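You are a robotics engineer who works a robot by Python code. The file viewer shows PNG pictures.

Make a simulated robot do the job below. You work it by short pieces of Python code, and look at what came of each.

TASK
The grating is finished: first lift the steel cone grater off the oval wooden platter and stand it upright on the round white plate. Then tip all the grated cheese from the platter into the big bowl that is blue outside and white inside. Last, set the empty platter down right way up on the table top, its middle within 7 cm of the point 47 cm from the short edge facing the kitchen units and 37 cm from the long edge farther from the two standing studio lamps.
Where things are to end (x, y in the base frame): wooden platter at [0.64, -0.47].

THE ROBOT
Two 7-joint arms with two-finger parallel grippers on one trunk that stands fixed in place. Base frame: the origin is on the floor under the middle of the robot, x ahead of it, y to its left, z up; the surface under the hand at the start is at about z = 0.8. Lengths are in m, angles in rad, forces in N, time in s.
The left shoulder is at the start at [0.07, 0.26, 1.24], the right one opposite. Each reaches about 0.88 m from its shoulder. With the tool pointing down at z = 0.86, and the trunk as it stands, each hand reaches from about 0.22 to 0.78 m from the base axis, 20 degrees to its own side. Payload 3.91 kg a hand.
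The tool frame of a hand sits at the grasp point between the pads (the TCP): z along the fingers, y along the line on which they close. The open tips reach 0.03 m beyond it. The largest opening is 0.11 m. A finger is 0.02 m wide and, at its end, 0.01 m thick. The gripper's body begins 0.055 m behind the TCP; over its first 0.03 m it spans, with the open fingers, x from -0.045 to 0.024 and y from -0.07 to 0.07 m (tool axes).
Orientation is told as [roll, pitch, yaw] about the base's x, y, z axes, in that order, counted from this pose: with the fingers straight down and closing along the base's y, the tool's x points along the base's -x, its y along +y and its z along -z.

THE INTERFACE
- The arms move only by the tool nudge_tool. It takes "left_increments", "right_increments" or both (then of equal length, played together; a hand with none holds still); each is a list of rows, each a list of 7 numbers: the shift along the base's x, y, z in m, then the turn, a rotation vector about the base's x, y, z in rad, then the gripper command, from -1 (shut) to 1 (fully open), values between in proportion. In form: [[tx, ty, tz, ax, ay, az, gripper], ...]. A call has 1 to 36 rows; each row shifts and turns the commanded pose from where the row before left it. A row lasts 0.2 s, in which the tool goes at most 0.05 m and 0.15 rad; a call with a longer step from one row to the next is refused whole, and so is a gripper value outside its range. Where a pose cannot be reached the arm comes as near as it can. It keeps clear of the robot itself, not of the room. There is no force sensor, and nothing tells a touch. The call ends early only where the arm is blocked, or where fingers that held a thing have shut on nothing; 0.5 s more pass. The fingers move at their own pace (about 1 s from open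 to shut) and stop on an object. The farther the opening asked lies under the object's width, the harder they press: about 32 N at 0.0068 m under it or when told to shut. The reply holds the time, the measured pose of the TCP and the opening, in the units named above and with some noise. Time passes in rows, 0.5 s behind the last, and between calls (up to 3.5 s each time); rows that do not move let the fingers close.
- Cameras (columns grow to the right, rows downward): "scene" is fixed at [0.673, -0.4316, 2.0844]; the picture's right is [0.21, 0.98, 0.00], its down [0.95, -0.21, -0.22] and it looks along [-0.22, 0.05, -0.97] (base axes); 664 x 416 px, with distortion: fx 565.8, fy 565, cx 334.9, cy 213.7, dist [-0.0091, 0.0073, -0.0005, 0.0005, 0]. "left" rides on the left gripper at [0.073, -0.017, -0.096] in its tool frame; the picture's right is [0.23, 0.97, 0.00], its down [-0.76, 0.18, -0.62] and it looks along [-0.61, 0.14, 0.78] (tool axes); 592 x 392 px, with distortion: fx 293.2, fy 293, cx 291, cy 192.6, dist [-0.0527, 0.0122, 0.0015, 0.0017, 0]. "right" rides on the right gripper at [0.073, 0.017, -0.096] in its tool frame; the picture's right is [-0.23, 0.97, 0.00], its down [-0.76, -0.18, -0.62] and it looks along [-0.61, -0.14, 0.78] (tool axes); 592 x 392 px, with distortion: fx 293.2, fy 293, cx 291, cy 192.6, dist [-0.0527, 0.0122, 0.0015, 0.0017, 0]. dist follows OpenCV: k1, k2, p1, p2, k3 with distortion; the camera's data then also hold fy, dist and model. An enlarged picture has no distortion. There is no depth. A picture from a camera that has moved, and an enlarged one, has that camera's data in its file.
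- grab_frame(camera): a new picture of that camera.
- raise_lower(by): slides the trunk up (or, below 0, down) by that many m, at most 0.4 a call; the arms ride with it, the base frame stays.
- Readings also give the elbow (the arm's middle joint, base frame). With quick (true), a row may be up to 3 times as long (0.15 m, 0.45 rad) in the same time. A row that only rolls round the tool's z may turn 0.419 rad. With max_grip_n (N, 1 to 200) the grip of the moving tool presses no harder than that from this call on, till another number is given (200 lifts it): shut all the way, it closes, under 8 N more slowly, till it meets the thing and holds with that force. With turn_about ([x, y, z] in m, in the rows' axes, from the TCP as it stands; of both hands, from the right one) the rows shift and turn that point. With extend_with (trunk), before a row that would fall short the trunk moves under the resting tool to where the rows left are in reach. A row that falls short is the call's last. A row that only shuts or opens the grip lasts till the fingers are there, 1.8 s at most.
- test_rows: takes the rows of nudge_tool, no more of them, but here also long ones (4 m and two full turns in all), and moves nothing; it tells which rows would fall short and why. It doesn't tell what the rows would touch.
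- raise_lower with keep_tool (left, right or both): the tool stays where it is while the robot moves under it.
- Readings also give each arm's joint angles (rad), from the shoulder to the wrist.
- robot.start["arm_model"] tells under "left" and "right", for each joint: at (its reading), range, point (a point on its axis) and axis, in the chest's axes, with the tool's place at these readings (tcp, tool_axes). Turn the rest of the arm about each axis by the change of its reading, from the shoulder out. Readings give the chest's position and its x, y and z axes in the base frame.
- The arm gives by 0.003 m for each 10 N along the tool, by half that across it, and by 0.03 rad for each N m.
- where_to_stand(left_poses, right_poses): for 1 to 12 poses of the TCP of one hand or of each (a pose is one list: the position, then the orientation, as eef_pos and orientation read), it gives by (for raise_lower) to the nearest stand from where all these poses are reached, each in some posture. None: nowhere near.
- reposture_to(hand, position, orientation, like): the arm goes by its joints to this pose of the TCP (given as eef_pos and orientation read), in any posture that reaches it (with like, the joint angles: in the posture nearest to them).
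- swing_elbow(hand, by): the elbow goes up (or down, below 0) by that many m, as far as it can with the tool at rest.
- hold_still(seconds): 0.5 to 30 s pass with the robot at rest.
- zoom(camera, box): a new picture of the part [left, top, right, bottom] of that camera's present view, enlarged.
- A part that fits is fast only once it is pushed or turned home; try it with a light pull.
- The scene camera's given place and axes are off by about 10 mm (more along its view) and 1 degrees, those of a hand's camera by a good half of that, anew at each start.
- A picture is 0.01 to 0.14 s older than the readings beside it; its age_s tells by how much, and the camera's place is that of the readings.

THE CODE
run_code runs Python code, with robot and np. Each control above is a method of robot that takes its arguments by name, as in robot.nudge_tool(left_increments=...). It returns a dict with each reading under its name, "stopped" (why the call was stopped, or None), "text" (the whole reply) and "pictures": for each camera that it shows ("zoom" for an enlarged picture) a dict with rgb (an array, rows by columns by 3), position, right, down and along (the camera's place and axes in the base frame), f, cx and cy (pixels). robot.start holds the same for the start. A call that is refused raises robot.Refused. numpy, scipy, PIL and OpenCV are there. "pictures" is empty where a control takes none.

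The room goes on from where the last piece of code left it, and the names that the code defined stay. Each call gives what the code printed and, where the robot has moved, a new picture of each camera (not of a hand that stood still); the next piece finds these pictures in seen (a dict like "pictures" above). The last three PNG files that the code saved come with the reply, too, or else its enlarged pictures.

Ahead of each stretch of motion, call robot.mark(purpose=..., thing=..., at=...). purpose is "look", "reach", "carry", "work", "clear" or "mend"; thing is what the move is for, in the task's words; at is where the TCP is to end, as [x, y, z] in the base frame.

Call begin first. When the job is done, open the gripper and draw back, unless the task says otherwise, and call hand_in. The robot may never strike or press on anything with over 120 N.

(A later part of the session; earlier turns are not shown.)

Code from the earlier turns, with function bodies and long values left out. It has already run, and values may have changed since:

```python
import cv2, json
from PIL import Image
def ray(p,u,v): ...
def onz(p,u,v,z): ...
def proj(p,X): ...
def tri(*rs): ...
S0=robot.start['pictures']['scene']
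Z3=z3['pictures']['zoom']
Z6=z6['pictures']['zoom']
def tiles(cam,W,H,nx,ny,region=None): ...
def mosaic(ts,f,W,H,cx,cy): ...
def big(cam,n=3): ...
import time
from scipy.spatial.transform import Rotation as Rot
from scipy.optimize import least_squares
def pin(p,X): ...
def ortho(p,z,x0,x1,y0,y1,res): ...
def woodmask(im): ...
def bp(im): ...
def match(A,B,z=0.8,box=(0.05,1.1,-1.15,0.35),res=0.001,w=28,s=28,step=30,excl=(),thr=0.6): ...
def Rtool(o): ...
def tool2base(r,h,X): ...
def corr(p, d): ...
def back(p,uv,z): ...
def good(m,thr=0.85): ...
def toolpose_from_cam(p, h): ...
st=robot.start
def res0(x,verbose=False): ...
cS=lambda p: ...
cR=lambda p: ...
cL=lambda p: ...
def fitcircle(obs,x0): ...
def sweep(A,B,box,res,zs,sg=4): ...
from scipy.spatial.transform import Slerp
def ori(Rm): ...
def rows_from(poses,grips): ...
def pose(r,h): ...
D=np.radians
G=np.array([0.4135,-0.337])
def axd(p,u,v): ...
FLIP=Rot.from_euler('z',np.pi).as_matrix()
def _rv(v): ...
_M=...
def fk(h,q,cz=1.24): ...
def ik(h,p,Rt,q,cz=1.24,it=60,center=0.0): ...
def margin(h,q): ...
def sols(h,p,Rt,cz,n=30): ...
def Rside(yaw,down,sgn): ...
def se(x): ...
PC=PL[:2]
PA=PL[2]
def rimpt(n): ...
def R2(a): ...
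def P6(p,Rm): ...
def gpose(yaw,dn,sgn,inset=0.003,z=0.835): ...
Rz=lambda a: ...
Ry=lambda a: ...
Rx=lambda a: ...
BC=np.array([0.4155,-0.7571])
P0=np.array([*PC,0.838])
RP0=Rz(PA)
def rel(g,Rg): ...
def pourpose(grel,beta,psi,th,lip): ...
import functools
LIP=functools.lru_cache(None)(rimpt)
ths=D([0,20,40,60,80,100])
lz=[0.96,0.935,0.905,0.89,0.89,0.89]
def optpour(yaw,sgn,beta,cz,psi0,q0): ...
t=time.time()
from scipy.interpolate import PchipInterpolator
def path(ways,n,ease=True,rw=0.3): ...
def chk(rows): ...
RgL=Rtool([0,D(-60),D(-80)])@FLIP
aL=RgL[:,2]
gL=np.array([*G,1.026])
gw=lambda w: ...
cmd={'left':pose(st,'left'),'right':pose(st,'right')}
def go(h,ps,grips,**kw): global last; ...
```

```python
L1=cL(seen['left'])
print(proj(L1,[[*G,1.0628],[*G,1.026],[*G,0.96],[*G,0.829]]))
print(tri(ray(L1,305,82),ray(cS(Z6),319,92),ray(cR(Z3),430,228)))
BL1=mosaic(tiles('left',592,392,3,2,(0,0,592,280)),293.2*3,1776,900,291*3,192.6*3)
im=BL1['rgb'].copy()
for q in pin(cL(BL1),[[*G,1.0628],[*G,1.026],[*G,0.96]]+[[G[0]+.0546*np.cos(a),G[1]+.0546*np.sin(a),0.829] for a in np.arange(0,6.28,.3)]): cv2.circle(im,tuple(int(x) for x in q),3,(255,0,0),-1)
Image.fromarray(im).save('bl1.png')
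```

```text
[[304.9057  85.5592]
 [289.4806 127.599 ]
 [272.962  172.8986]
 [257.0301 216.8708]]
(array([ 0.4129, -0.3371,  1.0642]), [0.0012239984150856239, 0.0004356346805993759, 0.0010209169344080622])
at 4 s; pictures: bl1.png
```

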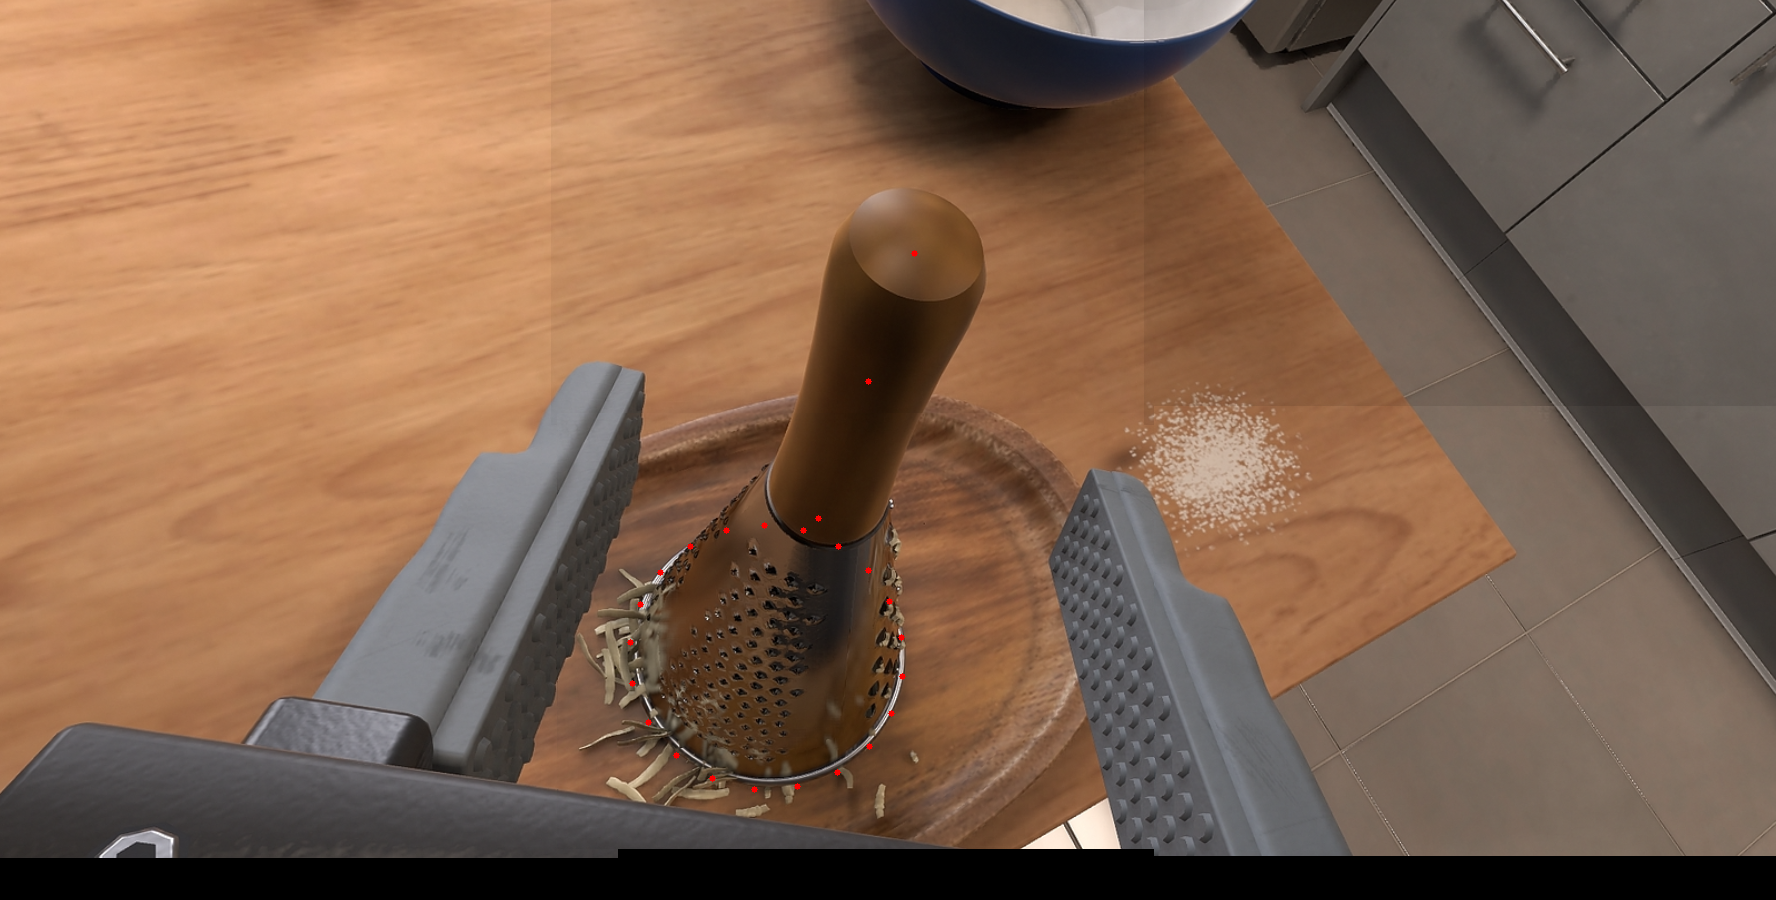

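```python
gL2=gL+np.array([-0.001,-0.001,0])
ps=path([cmd['left'],(gL2,RgL)],6);ps=ps+[ps[-1]]
r2=go('left',ps,list(np.linspace(gw(0.068),gw(0.055),6))+[-1])
if 0.018<r2['left_grip_width']<0.03:
    robot.mark(purpose='carry',thing='steel cone grater',at=[0.757,-0.094,1.008])
    ps=[(gL2+[0,0,z],RgL) for z in (0,0.002,0.006,0.012,0.019,0.027,0.036,0.046,0.056,0.063,0.066)]
    r3=go('left',ps,-1)
    za=robot.zoom(camera='scene', box=[300,170,410,270]);zb=robot.zoom(camera='right', box=[270,0,460,130]);zc=robot.zoom(camera='left', box=[150,120,380,300])
```

```text
(7, np.float64(0.016), np.float64(0.0))
time_s: 6.8
left_eef_pos: [0.4123, -0.3367, 1.0263]
left_orientation: [0.005, 1.046, 1.749]
left_grip_width: 0.0247
left_joint angles: [1.595, -0.33, -1.897, 1.487, -0.25, -0.337, -1.3]
left_elbow: [0.422, 0.1093, 1.2385]
right_eef_pos: [0.3714, -0.4382, 1.2485]
right_orientation: [0.003, 0.0, 0.001]
right_grip_width: 0.1099
right_joint angles: [-0.087, 2.414, 0.319, 2.051, -1.23, 0.801, 2.379]
right_elbow: [0.1242, -0.5064, 1.5242]
left joints allow a turn about the tool's z of: [1.92, -2.793]
trunk travel left (down, up): [-0.75, 0.19]
chest position: [0.0012, 0.0001, 1.2383]
chest axes: [[1.0, 0.0, -0.0002], [0.0, 1.0, 0.0003], [0.0002, -0.0003, 1.0]]
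err [-0.0002  0.0013  0.0003] [ 0.0007  0.0027 -0.0007]
(10, np.float64(0.01), np.float64(0.0))
time_s: 9.3
left_eef_pos: [0.4121, -0.3373, 1.0931]
left_orientation: [0.008, 1.045, 1.75]
left_grip_width: 0.0244
left_joint angles: [1.724, -0.316, -1.799, 1.527, -0.347, -0.298, -1.19]
left_elbow: [0.4168, 0.1156, 1.2908]
right_eef_pos: [0.3714, -0.4383, 1.2484]
right_orientation: [0.003, 0.0, 0.001]
right_grip_width: 0.1099
right_joint angles: [-0.089, 2.41, 0.319, 2.056, -1.229, 0.796, 2.384]
right_elbow: [0.1241, -0.5058, 1.5243]
left joints allow a turn about the tool's z of: [1.047, -2.967]
trunk travel left (down, up): [-0.75, 0.19]
chest position: [0.0002, -0.0007, 1.2411]
chest axes: [[1.0, 0.0, -0.0002], [0.0, 1.0, 0.0004], [0.0002, -0.0004, 1.0]]
err [-0.0004  0.0007  0.0011] [ 0.0015  0.0043 -0.0023]
at 9 s; pictures: scene, left, 146_zoom.png, 147_zoom.png, 148_zoom.png
```

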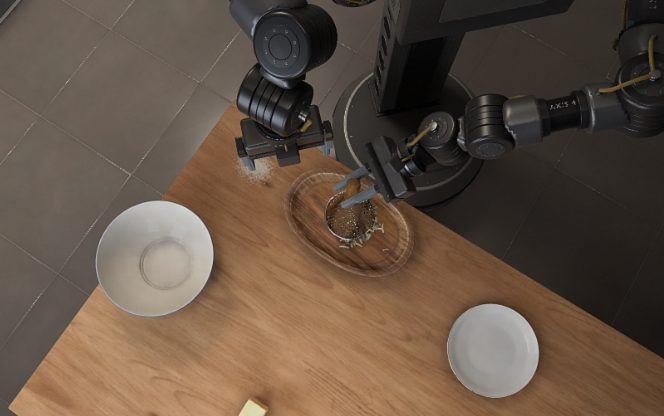

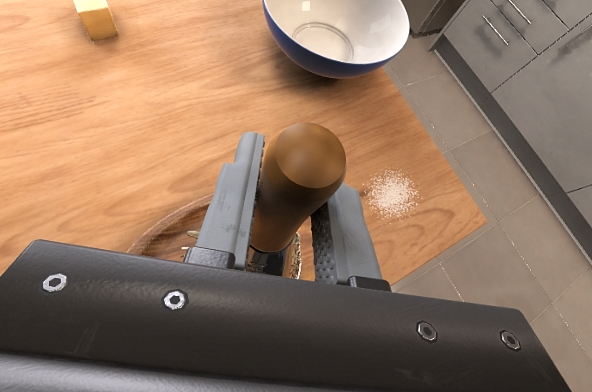

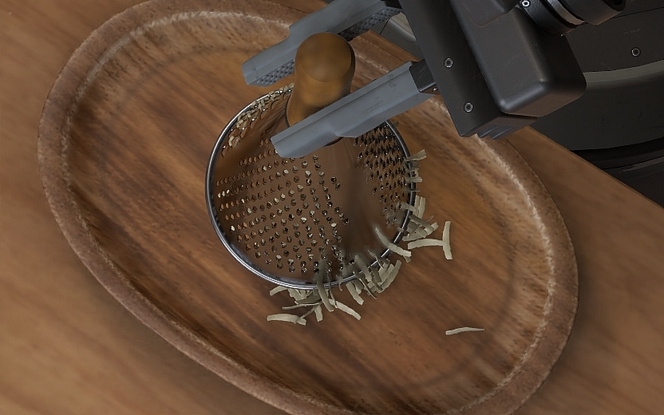

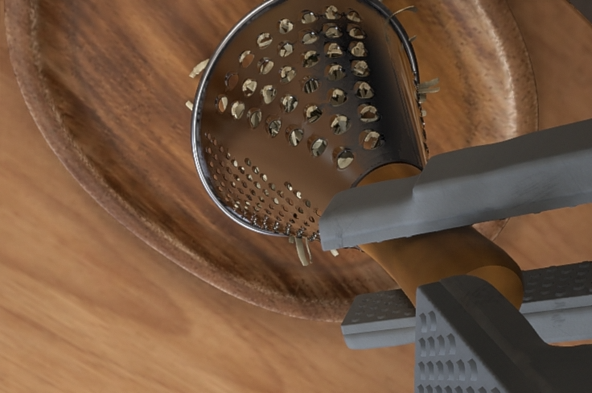

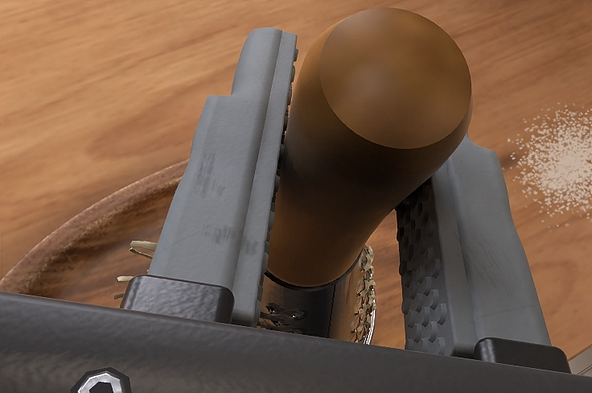

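```python
za=robot.zoom(camera='scene', box=[335,205,395,255]);zb=robot.zoom(camera='right', box=[335,55,405,100]);zc=robot.zoom(camera='right', box=[370,0,440,50])
```

```text
at 9 s; pictures: 150_zoom.png, 151_zoom.png, 152_zoom.png
```

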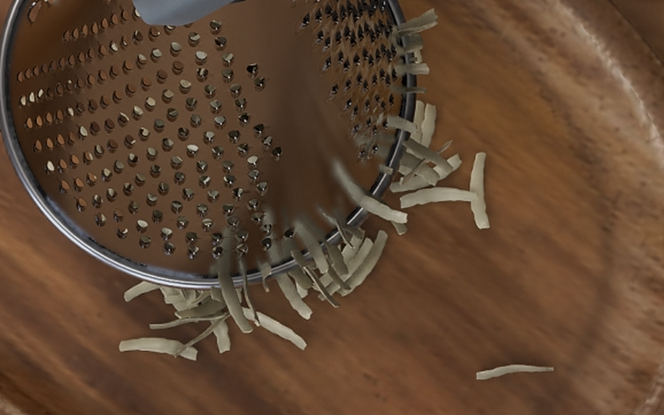

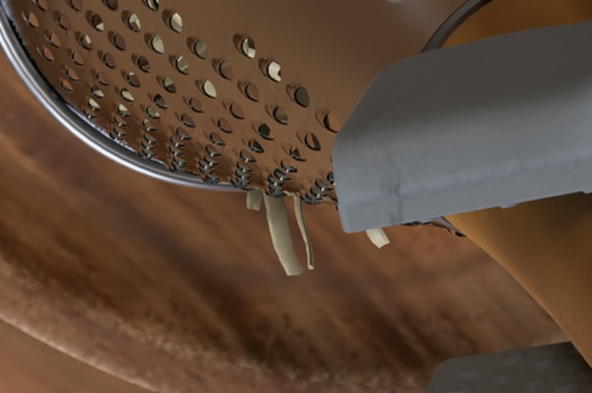

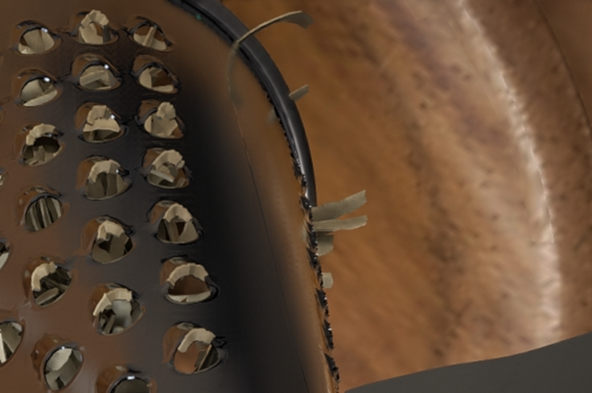

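```python
Za=robot.zoom(camera='scene', box=[318,190,392,256])['pictures']['zoom']
bx=(G[0]-0.085,G[0]+0.085,G[1]-0.085,G[1]+0.085)
a=ortho(cS(Z6),0.832,*bx,0.0002);b=ortho(cS(Za),0.832+0.0668,*bx,0.0002)
Image.fromarray(np.hstack([a,b])).save('cmp.png')
A_=cS(za['pictures']['zoom']);B_=cR(zb['pictures']['zoom']);C_=cR(zc['pictures']['zoom'])
print(tri(ray(A_,247,332),ray(B_,294,274)),tri(ray(A_,257,324),ray(B_,311,268)),tri(ray(A_,435,14),ray(C_,365,197)),tri(ray(A_,437,23),ray(C_,367,221)),tri(ray(A_,229,280),ray(B_,275,198)))
```

```text
(array([ 0.4808, -0.3413,  0.9021]), [2.6439740149651677e-05, 2.6439740149678125e-05]) (array([ 0.4796, -0.3385,  0.904 ]), [1.731331147128129e-06, 1.7313311470130005e-06]) (array([ 0.4089, -0.2745,  0.8983]), [4.323090567955993e-05, 4.3230905679577454e-05]) (array([ 0.4122, -0.2751,  0.9018]), [1.9225224824827165e-05, 1.922522482480451e-05]) (array([ 0.4665, -0.3431,  0.901 ]), [0.00044733380752494476, 0.00044733380752499583])
at 9 s; pictures: cmp.png
```

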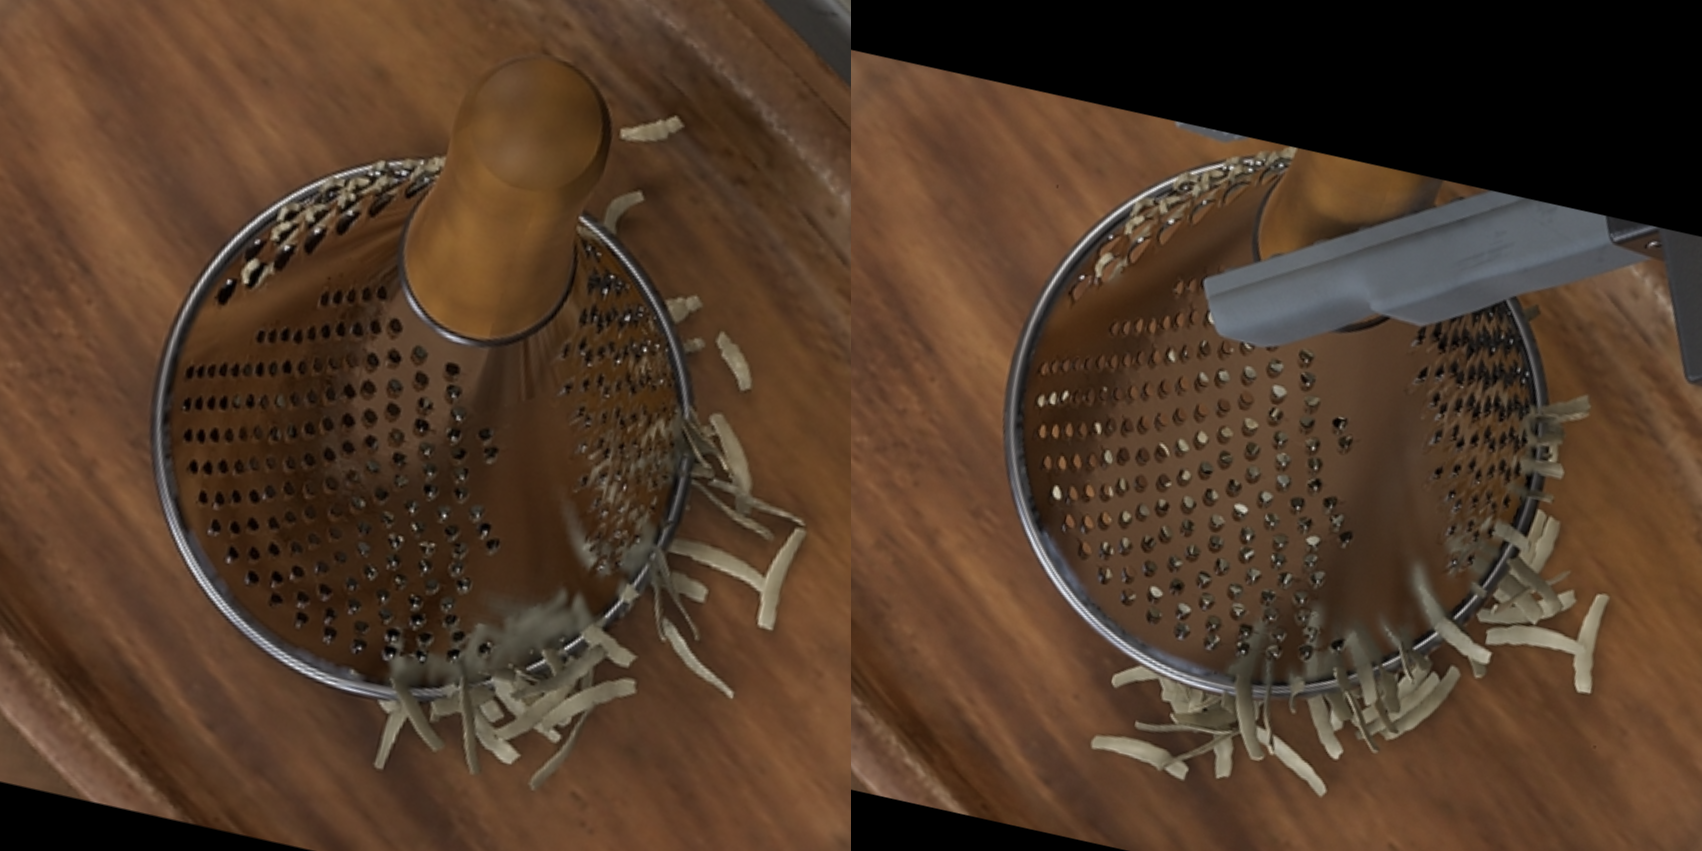

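```python
r=robot.hold_still(seconds=3);print(r['time_s'],r['left_eef_pos'])
Zb=robot.zoom(camera='scene', box=[318,190,392,256])['pictures']['zoom']
c_=ortho(cS(Zb),0.832+0.0668,*bx,0.0002)
Image.fromarray(np.hstack([b,c_])).save('cmp.png')
zb2=robot.zoom(camera='right', box=[335,55,405,100]);zc2=robot.zoom(camera='right', box=[370,0,440,50])
g_=lambda z:z['pictures']['zoom']['rgb']
Image.fromarray(np.vstack([np.hstack([g_(zb),g_(zb2)]),np.hstack([g_(zc),g_(zc2)])])).save('cmp2.png')
```

```text
12.3 [0.412, -0.3373, 1.093]
at 12 s; pictures: scene, cmp.png, cmp2.png
```

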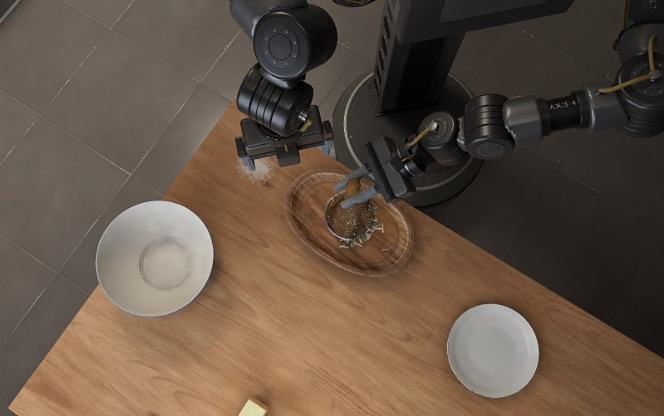

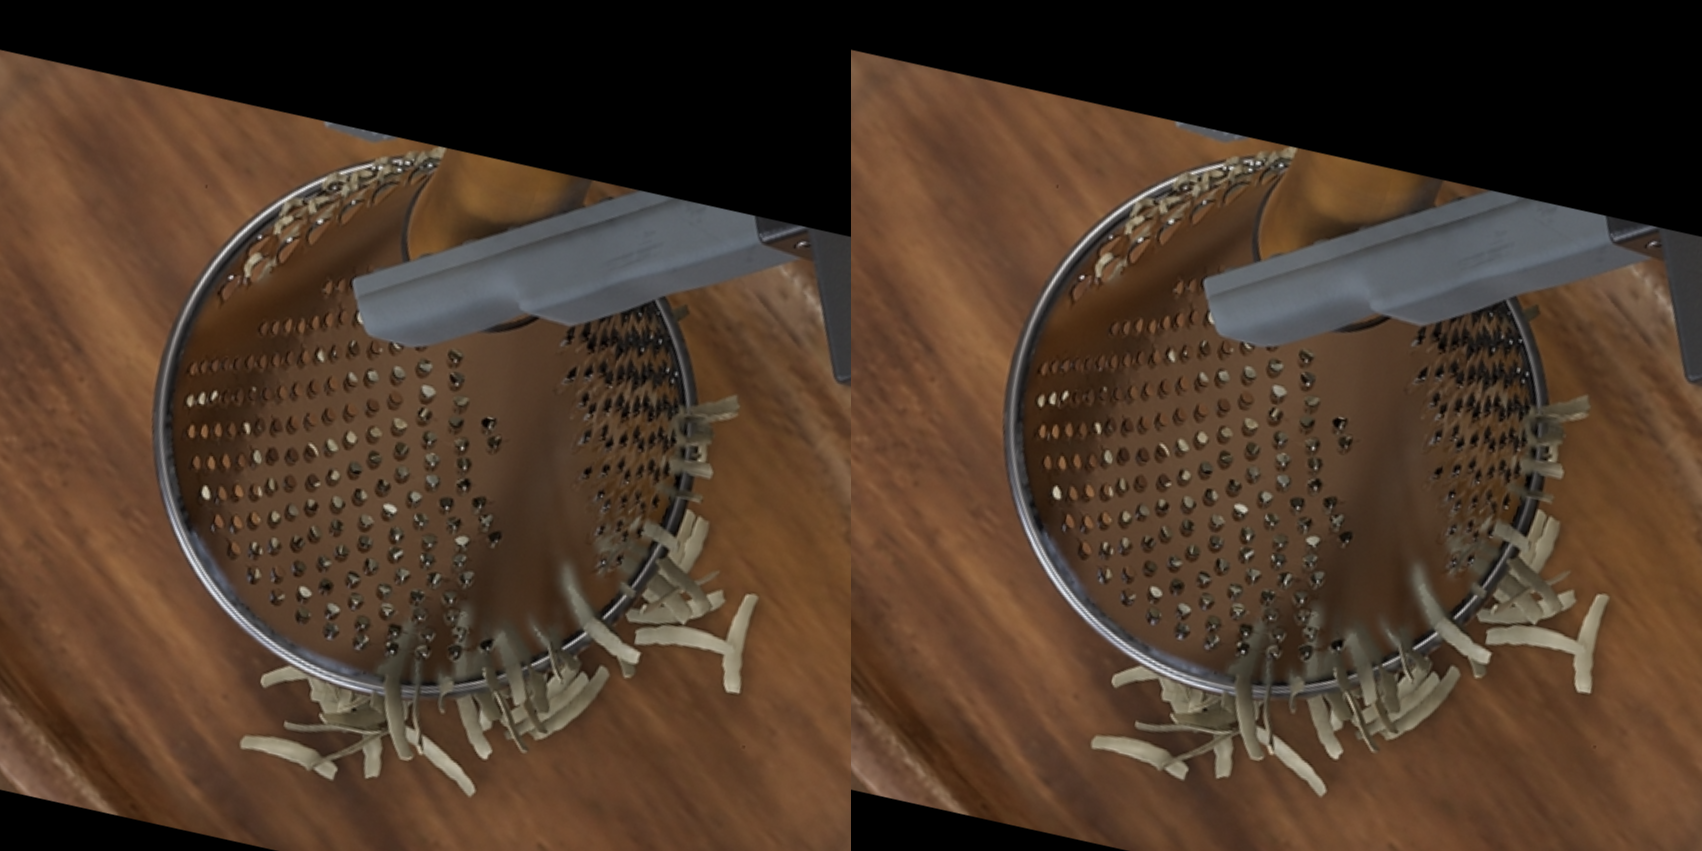

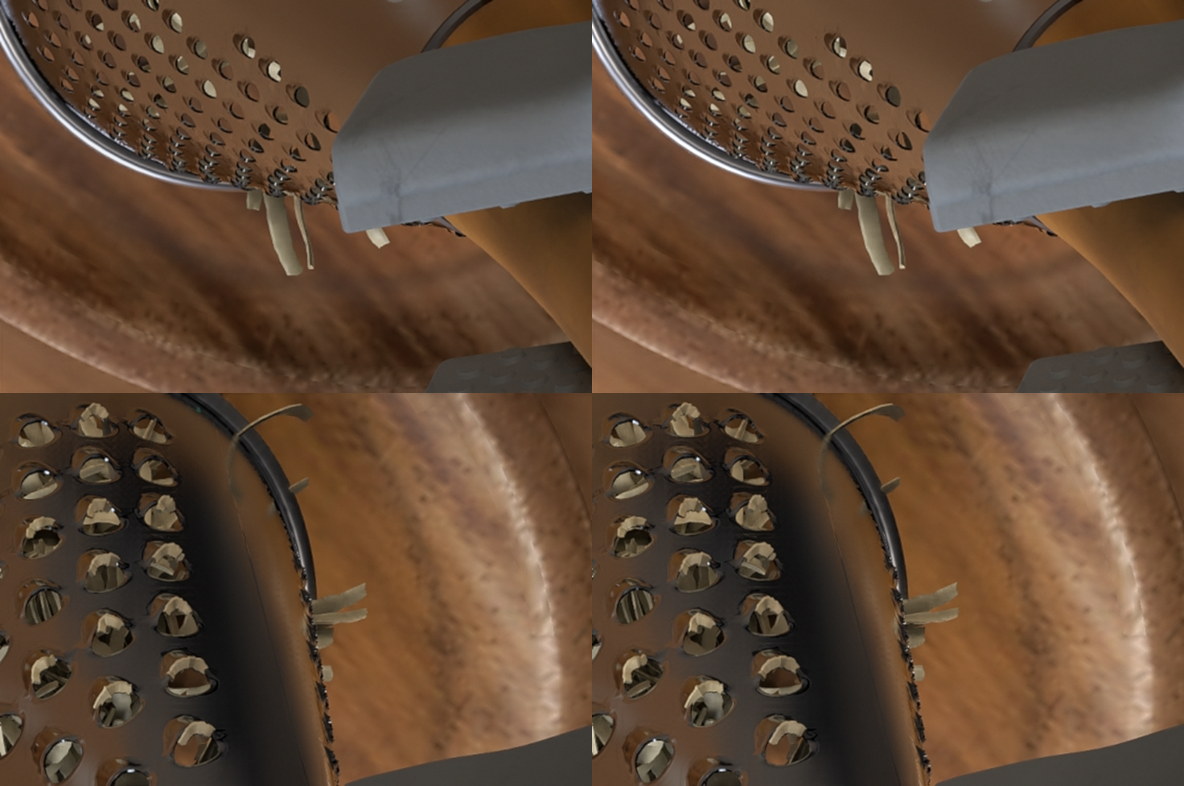

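```python
U=np.array([np.cos(PA),np.sin(PA),0]);Zv=np.array([0,0,1.])
base=gL2-0.012*U
ps=[cmd['left']]+[(base+z*Zv,RgL) for z in (0.03,0.10,0.028,0.10,0.028,0.10,0.028,0.06)]
print(robot.test_rows(left_increments=rows_from(ps,[-1]*20))['text'])
robot.mark(purpose='work',thing='grated cheese caught on the steel cone grater',at=[float(x) for x in ps[-1][0]])
r4=go('left',ps,-1,quick=True)
def lookgrater(name='cmp.png'):
    p=np.array(last['left_eef_pos']);c=np.array([p[0]+.0014,p[1],p[2]-1.0263+0.832]);uv=proj(cS(S0),c)[0]
    Z=robot.zoom(camera='scene', box=[int(uv[0]-42),int(uv[1]-38),int(uv[0]+42),int(uv[1]+38)])['pictures']['zoom']
    return ortho(cS(Z),c[2],c[0]-.085,c[0]+.0849,c[1]-.085,c[1]+.0849,0.0002)
d_=lookgrater()
Image.fromarray(np.hstack([c_[:850,:850],d_[:850,:850]])).save('cmp.png')
Image.fromarray(g_(robot.zoom(camera='right', box=[270,0,460,130]))).save('r.png')
```

```text
every row is in reach
(8, np.float64(0.072), np.float64(0.0))
time_s: 14.5
left_eef_pos: [0.4032, -0.3472, 1.0875]
left_orientation: [0.006, 1.045, 1.749]
left_grip_width: 0.0247
left_joint angles: [1.721, -0.344, -1.803, 1.517, -0.349, -0.312, -1.182]
left_elbow: [0.4156, 0.1019, 1.2827]
right_eef_pos: [0.3711, -0.4381, 1.2486]
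right_orientation: [0.001, 0.0, 0.001]
right_grip_width: 0.1099
right_joint angles: [-0.087, 2.414, 0.319, 2.053, -1.23, 0.801, 2.379]
right_elbow: [0.1237, -0.5053, 1.5255]
left joints allow a turn about the tool's z of: [0.698, -2.618]
trunk travel left (down, up): [-0.75, 0.19]
chest position: [-0.0003, -0.0013, 1.2403]
chest axes: [[1.0, 0.0, -0.0002], [0.0, 1.0, 0.0003], [0.0002, -0.0003, 1.0]]
err [-0.0009 -0.0006  0.0015] [ 0.0016  0.0033 -0.0015]
at 15 s; pictures: scene, left, cmp.png, r.png
```

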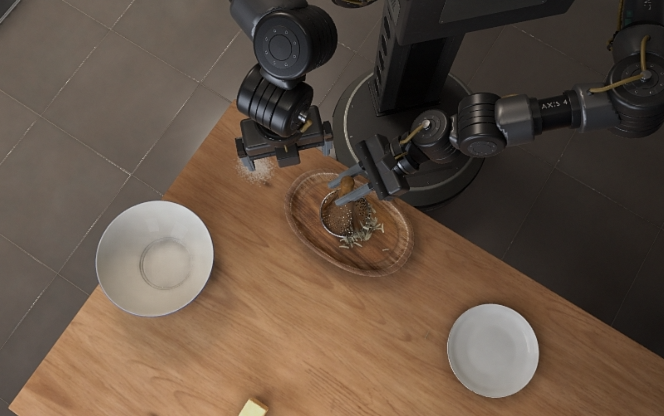

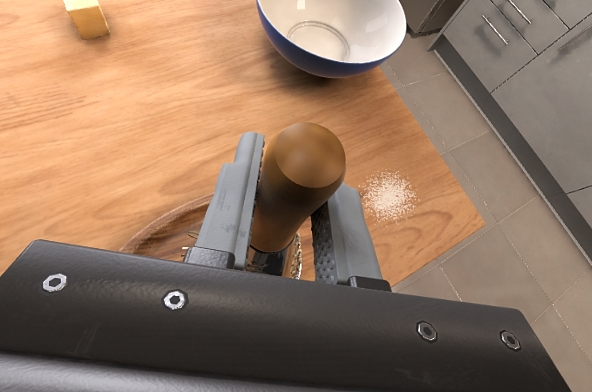

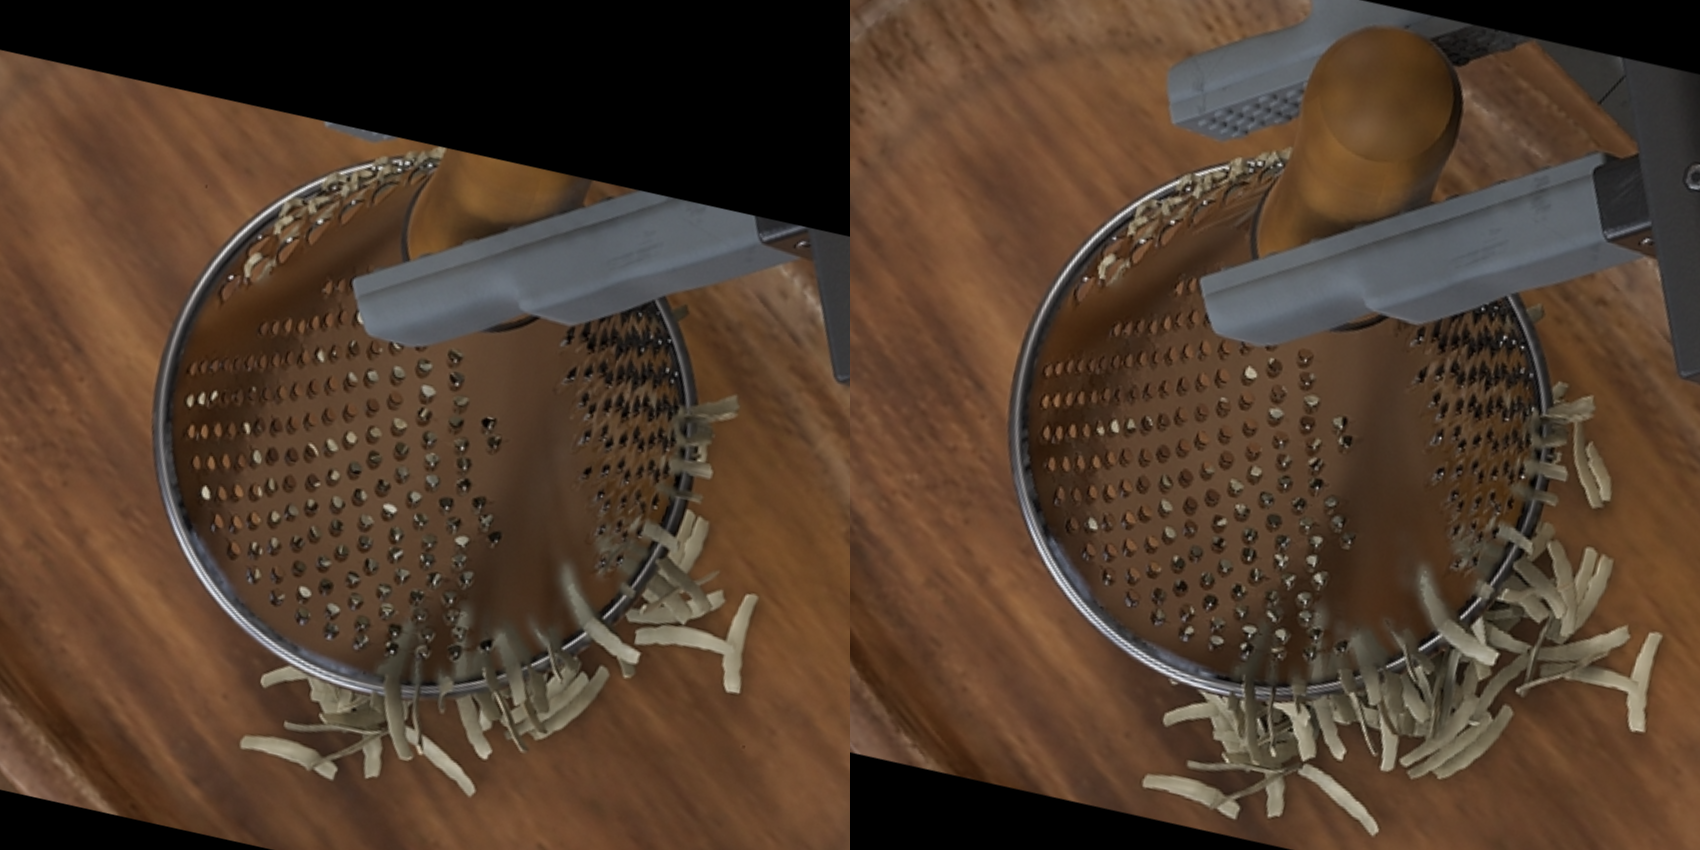

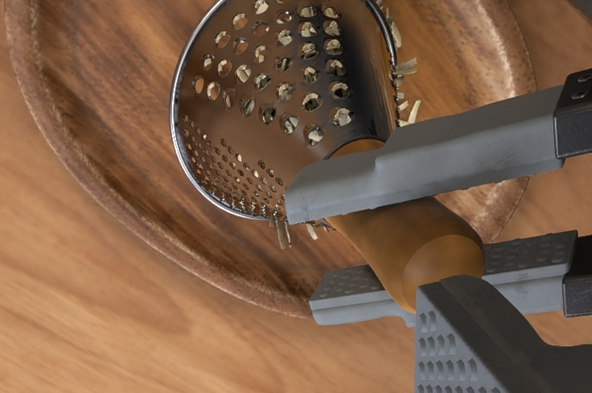

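```python
# grater frame: origin at the ring's middle, axes as the base's at pick-up
G0=np.array([0.4139,-0.3373,0.829])
relL=(gL2-G0,RgL)
def left_for(o,Rgr): return o+Rgr@relL[0],Rgr@relL[1]
HD=D(65);TAU=D(85);AB=D(50)
RG1=Rz(HD)@Ry(TAU)@Rz(-AB);OG1=np.array([0.408,-0.345,0.973])
og=cmd['left'][0]-relL[0]
gp_=path([(og,np.eye(3)),(OG1,RG1)],16)
gp_=[(np.array([o[0],o[1],og[2]+(OG1[2]-og[2])*np.sin(np.pi/2*(o[2]-og[2])/(OG1[2]-og[2]))]),Rm) for o,Rm in gp_]
psL=[left_for(*x) for x in gp_]
print(chk(rows_from(psL,[-1]*40)),robot.test_rows(left_increments=rows_from(psL,[-1]*40))['text'])
q=np.array(last['left_joint angles'])
for p,Rm in psL[::2]:
    q,e=ik('left',p,Rm,q,center=0.1);pts=fk('left',q)[2];print(p,q.round(2),'elbow',pts[3].round(2),'wrist',pts[5].round(2))
def Rtop(yaw,down):
    z=np.array([np.cos(yaw)*np.cos(down),np.sin(yaw)*np.cos(down),-np.sin(down)]);y=np.array([np.sin(yaw),-np.cos(yaw),0]);return np.stack([np.cross(y,z),y,z],1)
RW=Rtop(HD,D(2));print(RW)
pw=OG1-0.075*RW[:,2]
for mid in ([],[(np.array([0.40,-0.45,1.10]),Rtop(D(80),D(40))@Rz(D(60)))],[(np.array([0.40,-0.45,1.10]),Rtop(D(80),D(40))@Rz(D(-60)))]):
    psR=path([cmd['right']]+mid+[(pw,RW)],24)
    ex_=[(OG1-0.01*RW[:,2]+0.066*(np.sin(a)*RW[:,1]-np.cos(a)*RW[:,0]),RW) for a in D([-70,-35,0,35,70,95])]
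    print(chk(rows_from(psR,[-1]*40)),robot.test_rows(right_increments=rows_from(psR+ex_,[-1]*40))['text'])
```

```text
(16, np.float64(0.024), np.float64(0.125)) every row is in reach
[ 0.4041 -0.3466  1.086 ] [ 1.67 -0.34 -1.75  1.51 -0.39 -0.33 -1.24] elbow [0.42 0.11 1.27] wrist [ 0.38 -0.18  1.18]
[ 0.4107 -0.3362  1.0912] [ 1.61 -0.28 -1.7   1.54 -0.38 -0.34 -1.29] elbow [0.42 0.13 1.25] wrist [ 0.38 -0.17  1.18]
[ 0.4298 -0.3052  1.1021] [ 1.49 -0.14 -1.65  1.63 -0.26 -0.34 -1.36] elbow [0.44 0.18 1.21] wrist [ 0.41 -0.13  1.16]
[ 0.4525 -0.2655  1.105 ] [ 1.32  0.01 -1.6   1.69 -0.08 -0.28 -1.44] elbow [0.44 0.23 1.15] wrist [ 0.43 -0.08  1.13]
[ 0.4709 -0.2297  1.0944] [ 1.15  0.1  -1.55  1.7   0.08 -0.16 -1.5 ] elbow [0.42 0.27 1.08] wrist [ 0.44 -0.04  1.09]
[ 0.4838 -0.2003  1.0709] [ 0.96  0.14 -1.5   1.66  0.23  0.01 -1.51] elbow [0.38 0.28 1.02] wrist [ 0.44 -0.02  1.03]
[ 0.4904 -0.1789  1.036 ] [ 0.77  0.13 -1.44  1.55  0.37  0.21 -1.48] elbow [0.34 0.28 0.97] wrist [ 0.44 -0.01  0.96]
[ 0.491  -0.169   1.0034] [ 0.63  0.08 -1.38  1.43  0.45  0.38 -1.42] elbow [0.3  0.26 0.94] wrist [ 0.43 -0.02  0.91]
[ 0.4903 -0.167   0.9916] [ 0.58  0.05 -1.35  1.38  0.47  0.44 -1.4 ] elbow [0.28 0.25 0.93] wrist [ 0.42 -0.02  0.89]
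[[ 0.0147  0.9063  0.4224]
 [ 0.0316 -0.4226  0.9058]
 [ 0.9994  0.     -0.0349]]
(24, np.float64(0.014), np.float64(0.117)) right hand would fall short: row 14, 15, 16, 17, 18, 19, 20, 21, 22, 23, 24, 25, 26, 27, 28, 29, 30 (row 14: joint 1, 7 at its end (1 is at the shoulder); short by 0.014 m and 0.122 rad; another posture of the arm reaches the last pose; with extend_with the robot looks for a place from which the rows are in reach)
(24, np.float64(0.025), np.float64(0.2)) right hand would fall short: row 8, 9, 10, 11, 12, 13, 14, 15, 16, 17, 18, 19, 20, 21, 22, 23, 24, 25, 26, 27, 28, 29, 30 (row 8: joint 5, 7 at its end (1 is at the shoulder); short by 0.003 m and 0.052 rad; another posture of the arm reaches the last pose; with extend_with the robot looks for a place from which the rows are in reach)
(24, np.float64(0.018), np.float64(0.121)) right hand would fall short: row 17, 18, 19, 20, 21, 22, 23, 24, 25, 26, 27, 28, 29, 30 (row 17: joint 5, 7 at its end (1 is at the shoulder); short by 0.012 m and 0.122 rad; another posture of the arm reaches the last pose; with extend_with the robot looks for a place from which the rows are in reach)
at 15 s; pictures: scene
```

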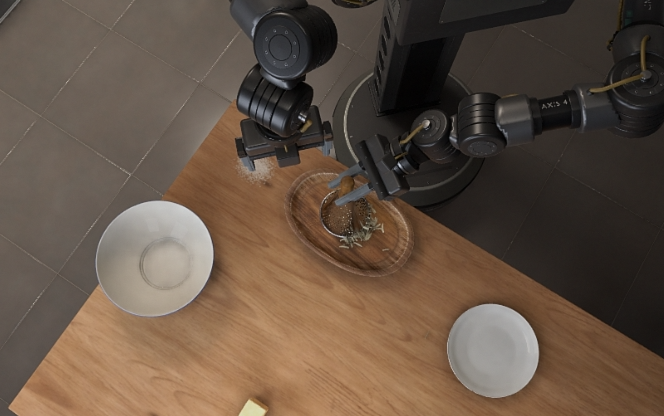

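```python
robot.mark(purpose='work',thing='grated cheese caught on the steel cone grater',at=[float(x) for x in psL[-1][0]])
r5=go('left',psL,-1)
zs5=robot.zoom(camera='scene', box=[295,180,415,275]);zr5=robot.zoom(camera='right', box=[290,0,450,110])
```

```text
(16, np.float64(0.024), np.float64(0.125))
time_s: 18.4
left_eef_pos: [0.4901, -0.1663, 0.9922]
left_orientation: [2.157, 0.408, -2.442]
left_grip_width: 0.0247
left_joint angles: [0.712, 0.063, -1.609, 1.354, 0.75, 0.354, -1.223]
left_elbow: [0.318, 0.2556, 0.952]
right_eef_pos: [0.3713, -0.4381, 1.2485]
right_orientation: [0.001, 0.0, 0.001]
right_grip_width: 0.1099
right_joint angles: [-0.087, 2.414, 0.319, 2.051, -1.23, 0.801, 2.379]
right_elbow: [0.1237, -0.5053, 1.5255]
left joints allow a turn about the tool's z of: [2.094, -4.363]
trunk travel left (down, up): [-0.75, 0.19]
chest position: [-0.0003, -0.0013, 1.2399]
chest axes: [[1.0, 0.0, -0.0002], [0.0, 1.0, 0.0003], [0.0002, -0.0003, 1.0]]
err [-0.0002  0.0007  0.0006] [ 0.0035  0.0013 -0.0032]
at 19 s; pictures: scene, left, 170_zoom.png, 171_zoom.png
```

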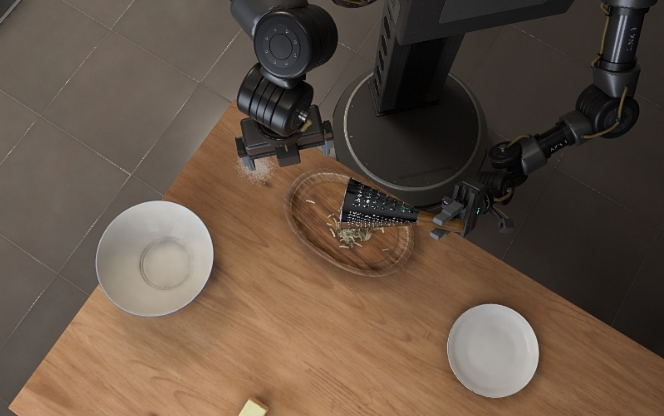

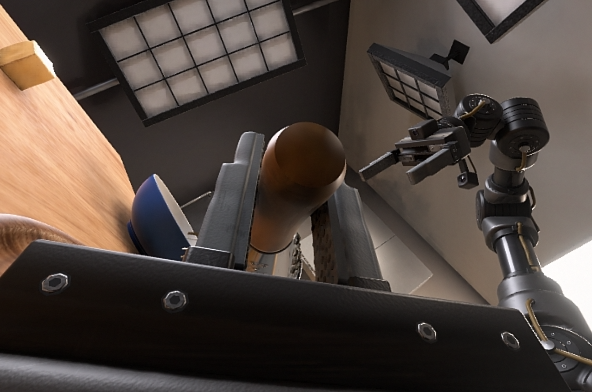

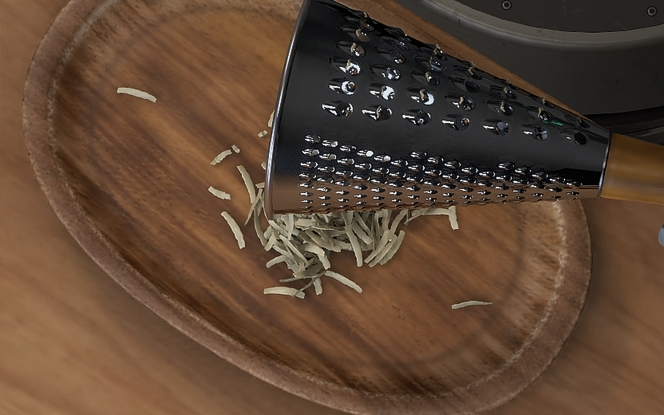

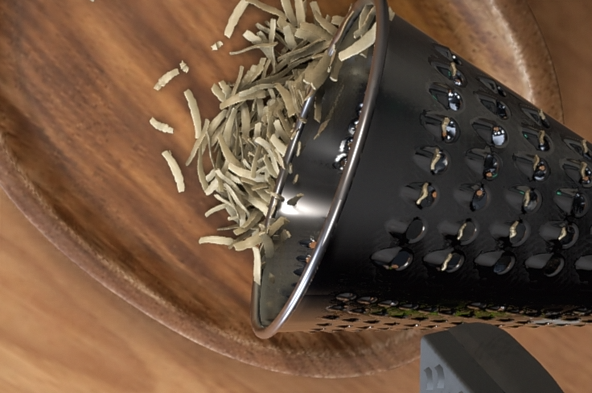

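```python
zr6=robot.zoom(camera='right', box=[335,0,425,90]);zl6=robot.zoom(camera='left', box=[0,160,200,290]);zs6=robot.zoom(camera='scene', box=[230,130,470,310])
```

```text
at 19 s; pictures: 173_zoom.png, 174_zoom.png, 175_zoom.png
```

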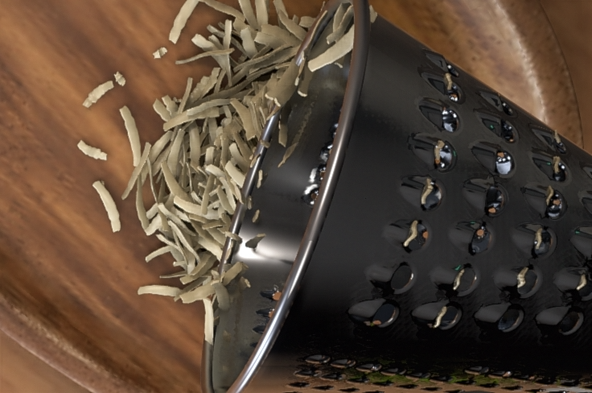

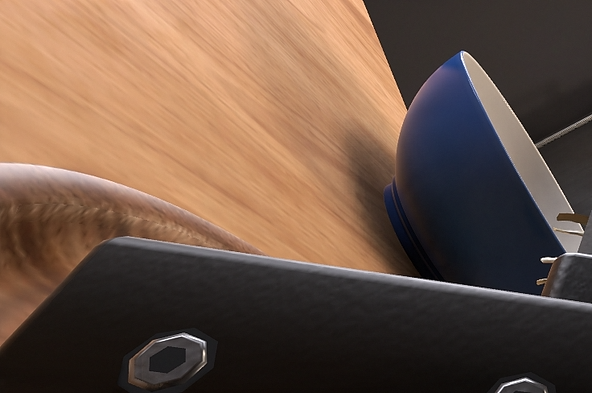

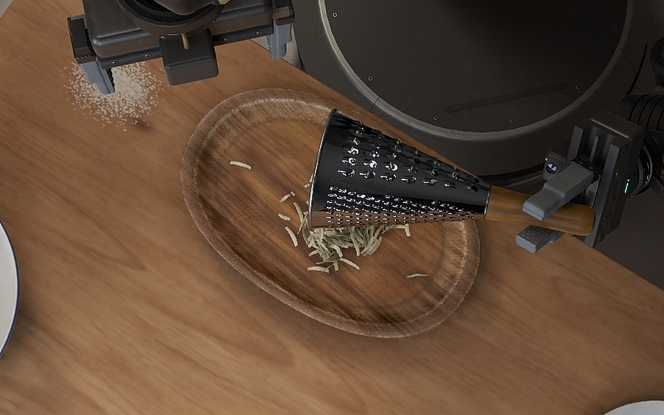

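```python
def grater_pose(r):
    p,Rm=pose(r,'left');p2,R2_=pose(r2,'left');Rg=Rm@R2_.T;return p+Rg@(G0-p2),Rg
OGm,RGm=grater_pose(r5);print(OGm,RGm[:,2])
def ringpts(o,Rg,al,r=0.0546,h=0): al=np.atleast_1d(al);return o+np.stack([r*np.cos(al),r*np.sin(al),np.full(len(al),h)],1)@Rg.T
def draw(p,pts,col=(255,0,0),im=None,rad=2):
    im=p['rgb'].copy() if im is None else im
    for q in proj(p,pts):
        if np.all(np.abs(q)<1e4): cv2.circle(im,tuple(int(round(x)) for x in q),rad,col,-1)
    return im
rp=ringpts(OGm,RGm,D(np.arange(0,360,10)))
Image.fromarray(np.hstack([draw(cS(zs5['pictures']['zoom']),rp)[:393],draw(cR(zr5['pictures']['zoom']),rp)])).save('ring.png')
pw=OG1-0.07*RW[:,2]-0.02*Zv
for q in sols('right',pw,RW,1.24,30)[:6]: print(q.round(2),fk('right',q)[2][3].round(2),fk('right',q)[2][4].round(2))
def easet(n,m=3):
    k=np.arange(n)+0.5;w=np.minimum(1,np.minimum(k,n-k)/m);return np.r_[0,np.cumsum(w)]/w.sum()
p0=cmd['right'][0];ctrl=np.array([0.385,-0.46,1.0])
psR=[((1-t)**2*p0+2*t*(1-t)*ctrl+t*t*pw,Rtop(HD,D(90-88*t))@Rz(D(245)*(1-t))) for t in easet(35)]
print(psR[0][1]);psR[0]=cmd['right']
print(chk(rows_from(psR,[-1]*40)),robot.test_rows(right_increments=rows_from(psR,[-1]*40))['text'])
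print(robot.test_rows(right_increments=rows_from(psR[:1]+psR[1::2]+ex_,[-1]*40))['text'])
q=np.array(last['right_joint angles'])
for p,Rm in psR[1::2]:
    q,e=ik('right',p,Rm,q,center=0.05);pts=fk('right',q)[2];print(p,q.round(2),'elbow',pts[3].round(2),'j5',pts[4].round(2),'wrist',pts[5].round(2),round((p+0.03*Rm[:,2]-OGm)@RGm[:,2],3))
```

```text
[ 0.4084 -0.3449  0.9737] [0.4217 0.9022 0.0909]
[ 0.66  1.48 -1.68  1.77  0.62  0.92 -2.02] [ 0.11 -0.63  1.19] [ 0.23 -0.6   0.99]
[ 0.48  1.48 -1.48  1.77  0.57  0.92 -2.03] [ 0.1  -0.63  1.19] [ 0.23 -0.6   0.99]
[ 0.38  1.48 -1.36  1.77  0.55  0.93 -2.04] [ 0.1  -0.63  1.18] [ 0.23 -0.6   0.99]
[-0.07  1.46 -0.83  1.78  0.43  0.94 -2.09] [ 0.09 -0.63  1.18] [ 0.23 -0.6   0.99]
[-0.23  1.45 -0.64  1.78  0.37  0.94 -2.12] [ 0.08 -0.63  1.17] [ 0.23 -0.6   1.  ]
[-0.27  1.44 -0.59  1.78  0.35  0.95 -2.12] [ 0.08 -0.63  1.17] [ 0.23 -0.6   1.  ]
[[-1.  0.  0.]
 [ 0.  1.  0.]
 [-0.  0. -1.]]
(35, np.float64(0.015), np.float64(0.142)) every row is in reach
every row is in reach
[ 0.3712 -0.438   1.2462] [-0.08  2.41  0.31  2.06 -1.21  0.79  2.37] elbow [ 0.12 -0.51  1.52] j5 [ 0.33 -0.4   1.49] wrist [ 0.37 -0.44  1.44] -0.077
[ 0.3724 -0.4397  1.2259] [-0.07  2.34  0.28  2.09 -1.16  0.75  2.22] elbow [ 0.12 -0.53  1.51] j5 [ 0.33 -0.42  1.47] wrist [ 0.37 -0.45  1.42] -0.078
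[ 0.3739 -0.4418  1.1968] [-0.05  2.24  0.22  2.13 -1.09  0.69  1.97] elbow [ 0.11 -0.55  1.48] j5 [ 0.32 -0.45  1.45] wrist [ 0.36 -0.47  1.38] -0.079
[ 0.3753 -0.4433  1.1693] [-0.02  2.14  0.16  2.15 -1.04  0.63  1.69] elbow [ 0.1  -0.58  1.45] j5 [ 0.31 -0.47  1.42] wrist [ 0.35 -0.49  1.35] -0.08
[ 0.3765 -0.4442  1.1434] [ 0.03  2.04  0.08  2.16 -1.    0.58  1.4 ] elbow [ 0.1  -0.6   1.41] j5 [ 0.31 -0.5   1.39] wrist [ 0.35 -0.5   1.32] -0.08
[ 0.3775 -0.4445  1.1191] [ 0.1   1.94 -0.03  2.16 -0.97  0.54  1.09] elbow [ 0.09 -0.61  1.38] j5 [ 0.3  -0.52  1.36] wrist [ 0.34 -0.52  1.29] -0.079
[ 0.3784 -0.4442  1.0964] [ 0.23  1.84 -0.19  2.15 -0.94  0.52  0.77] elbow [ 0.08 -0.63  1.34] j5 [ 0.29 -0.54  1.32] wrist [ 0.34 -0.53  1.26] -0.078
[ 0.3792 -0.4434  1.0752] [ 0.4   1.8  -0.44  2.13 -0.85  0.51  0.44] elbow [ 0.07 -0.63  1.32] j5 [ 0.29 -0.56  1.29] wrist [ 0.33 -0.55  1.23] -0.076
[ 0.3798 -0.442   1.0557] [ 0.46  1.8  -0.65  2.11 -0.68  0.53  0.13] elbow [ 0.06 -0.63  1.31] j5 [ 0.28 -0.57  1.26] wrist [ 0.33 -0.56  1.2 ] -0.074
[ 0.3802 -0.44    1.0378] [ 0.47  1.8  -0.79  2.08 -0.51  0.56 -0.17] elbow [ 0.06 -0.63  1.31] j5 [ 0.27 -0.58  1.22] wrist [ 0.32 -0.57  1.16] -0.071
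[ 0.3804 -0.4375  1.0214] [ 0.46  1.78 -0.91  2.05 -0.35  0.6  -0.47] elbow [ 0.06 -0.64  1.3 ] j5 [ 0.27 -0.59  1.19] wrist [ 0.32 -0.58  1.13] -0.068
[ 0.3805 -0.4343  1.0067] [ 0.44  1.75 -1.    2.01 -0.2   0.65 -0.76] elbow [ 0.07 -0.64  1.29] j5 [ 0.26 -0.6   1.16] wrist [ 0.31 -0.58  1.1 ] -0.065
[ 0.3805 -0.4306  0.9935] [ 0.41  1.72 -1.08  1.97 -0.06  0.7  -1.03] elbow [ 0.07 -0.64  1.27] j5 [ 0.25 -0.61  1.13] wrist [ 0.31 -0.59  1.07] -0.061
[ 0.3803 -0.4263  0.982 ] [ 0.38  1.67 -1.13  1.92  0.08  0.75 -1.29] elbow [ 0.08 -0.64  1.25] j5 [ 0.25 -0.61  1.09] wrist [ 0.3  -0.59  1.05] -0.057
[ 0.3799 -0.4215  0.972 ] [ 0.34  1.62 -1.18  1.88  0.22  0.81 -1.54] elbow [ 0.08 -0.64  1.23] j5 [ 0.24 -0.61  1.06] wrist [ 0.3  -0.59  1.02] -0.053
[ 0.3793 -0.416   0.9637] [ 0.31  1.56 -1.21  1.83  0.36  0.87 -1.78] elbow [ 0.09 -0.64  1.21] j5 [ 0.24 -0.61  1.03] wrist [ 0.3  -0.59  0.99] -0.048
[ 0.3787 -0.4105  0.9574] [ 0.28  1.5  -1.22  1.79  0.48  0.91 -1.98] elbow [ 0.09 -0.64  1.19] j5 [ 0.23 -0.6   1.  ] wrist [ 0.3  -0.58  0.97] -0.044
[ 0.3784 -0.4084  0.9554] [ 0.26  1.48 -1.22  1.77  0.52  0.93 -2.05] elbow [ 0.1  -0.63  1.18] j5 [ 0.23 -0.6   0.99] wrist [ 0.3  -0.58  0.96] -0.042
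at 19 s; pictures: scene, ring.png
```

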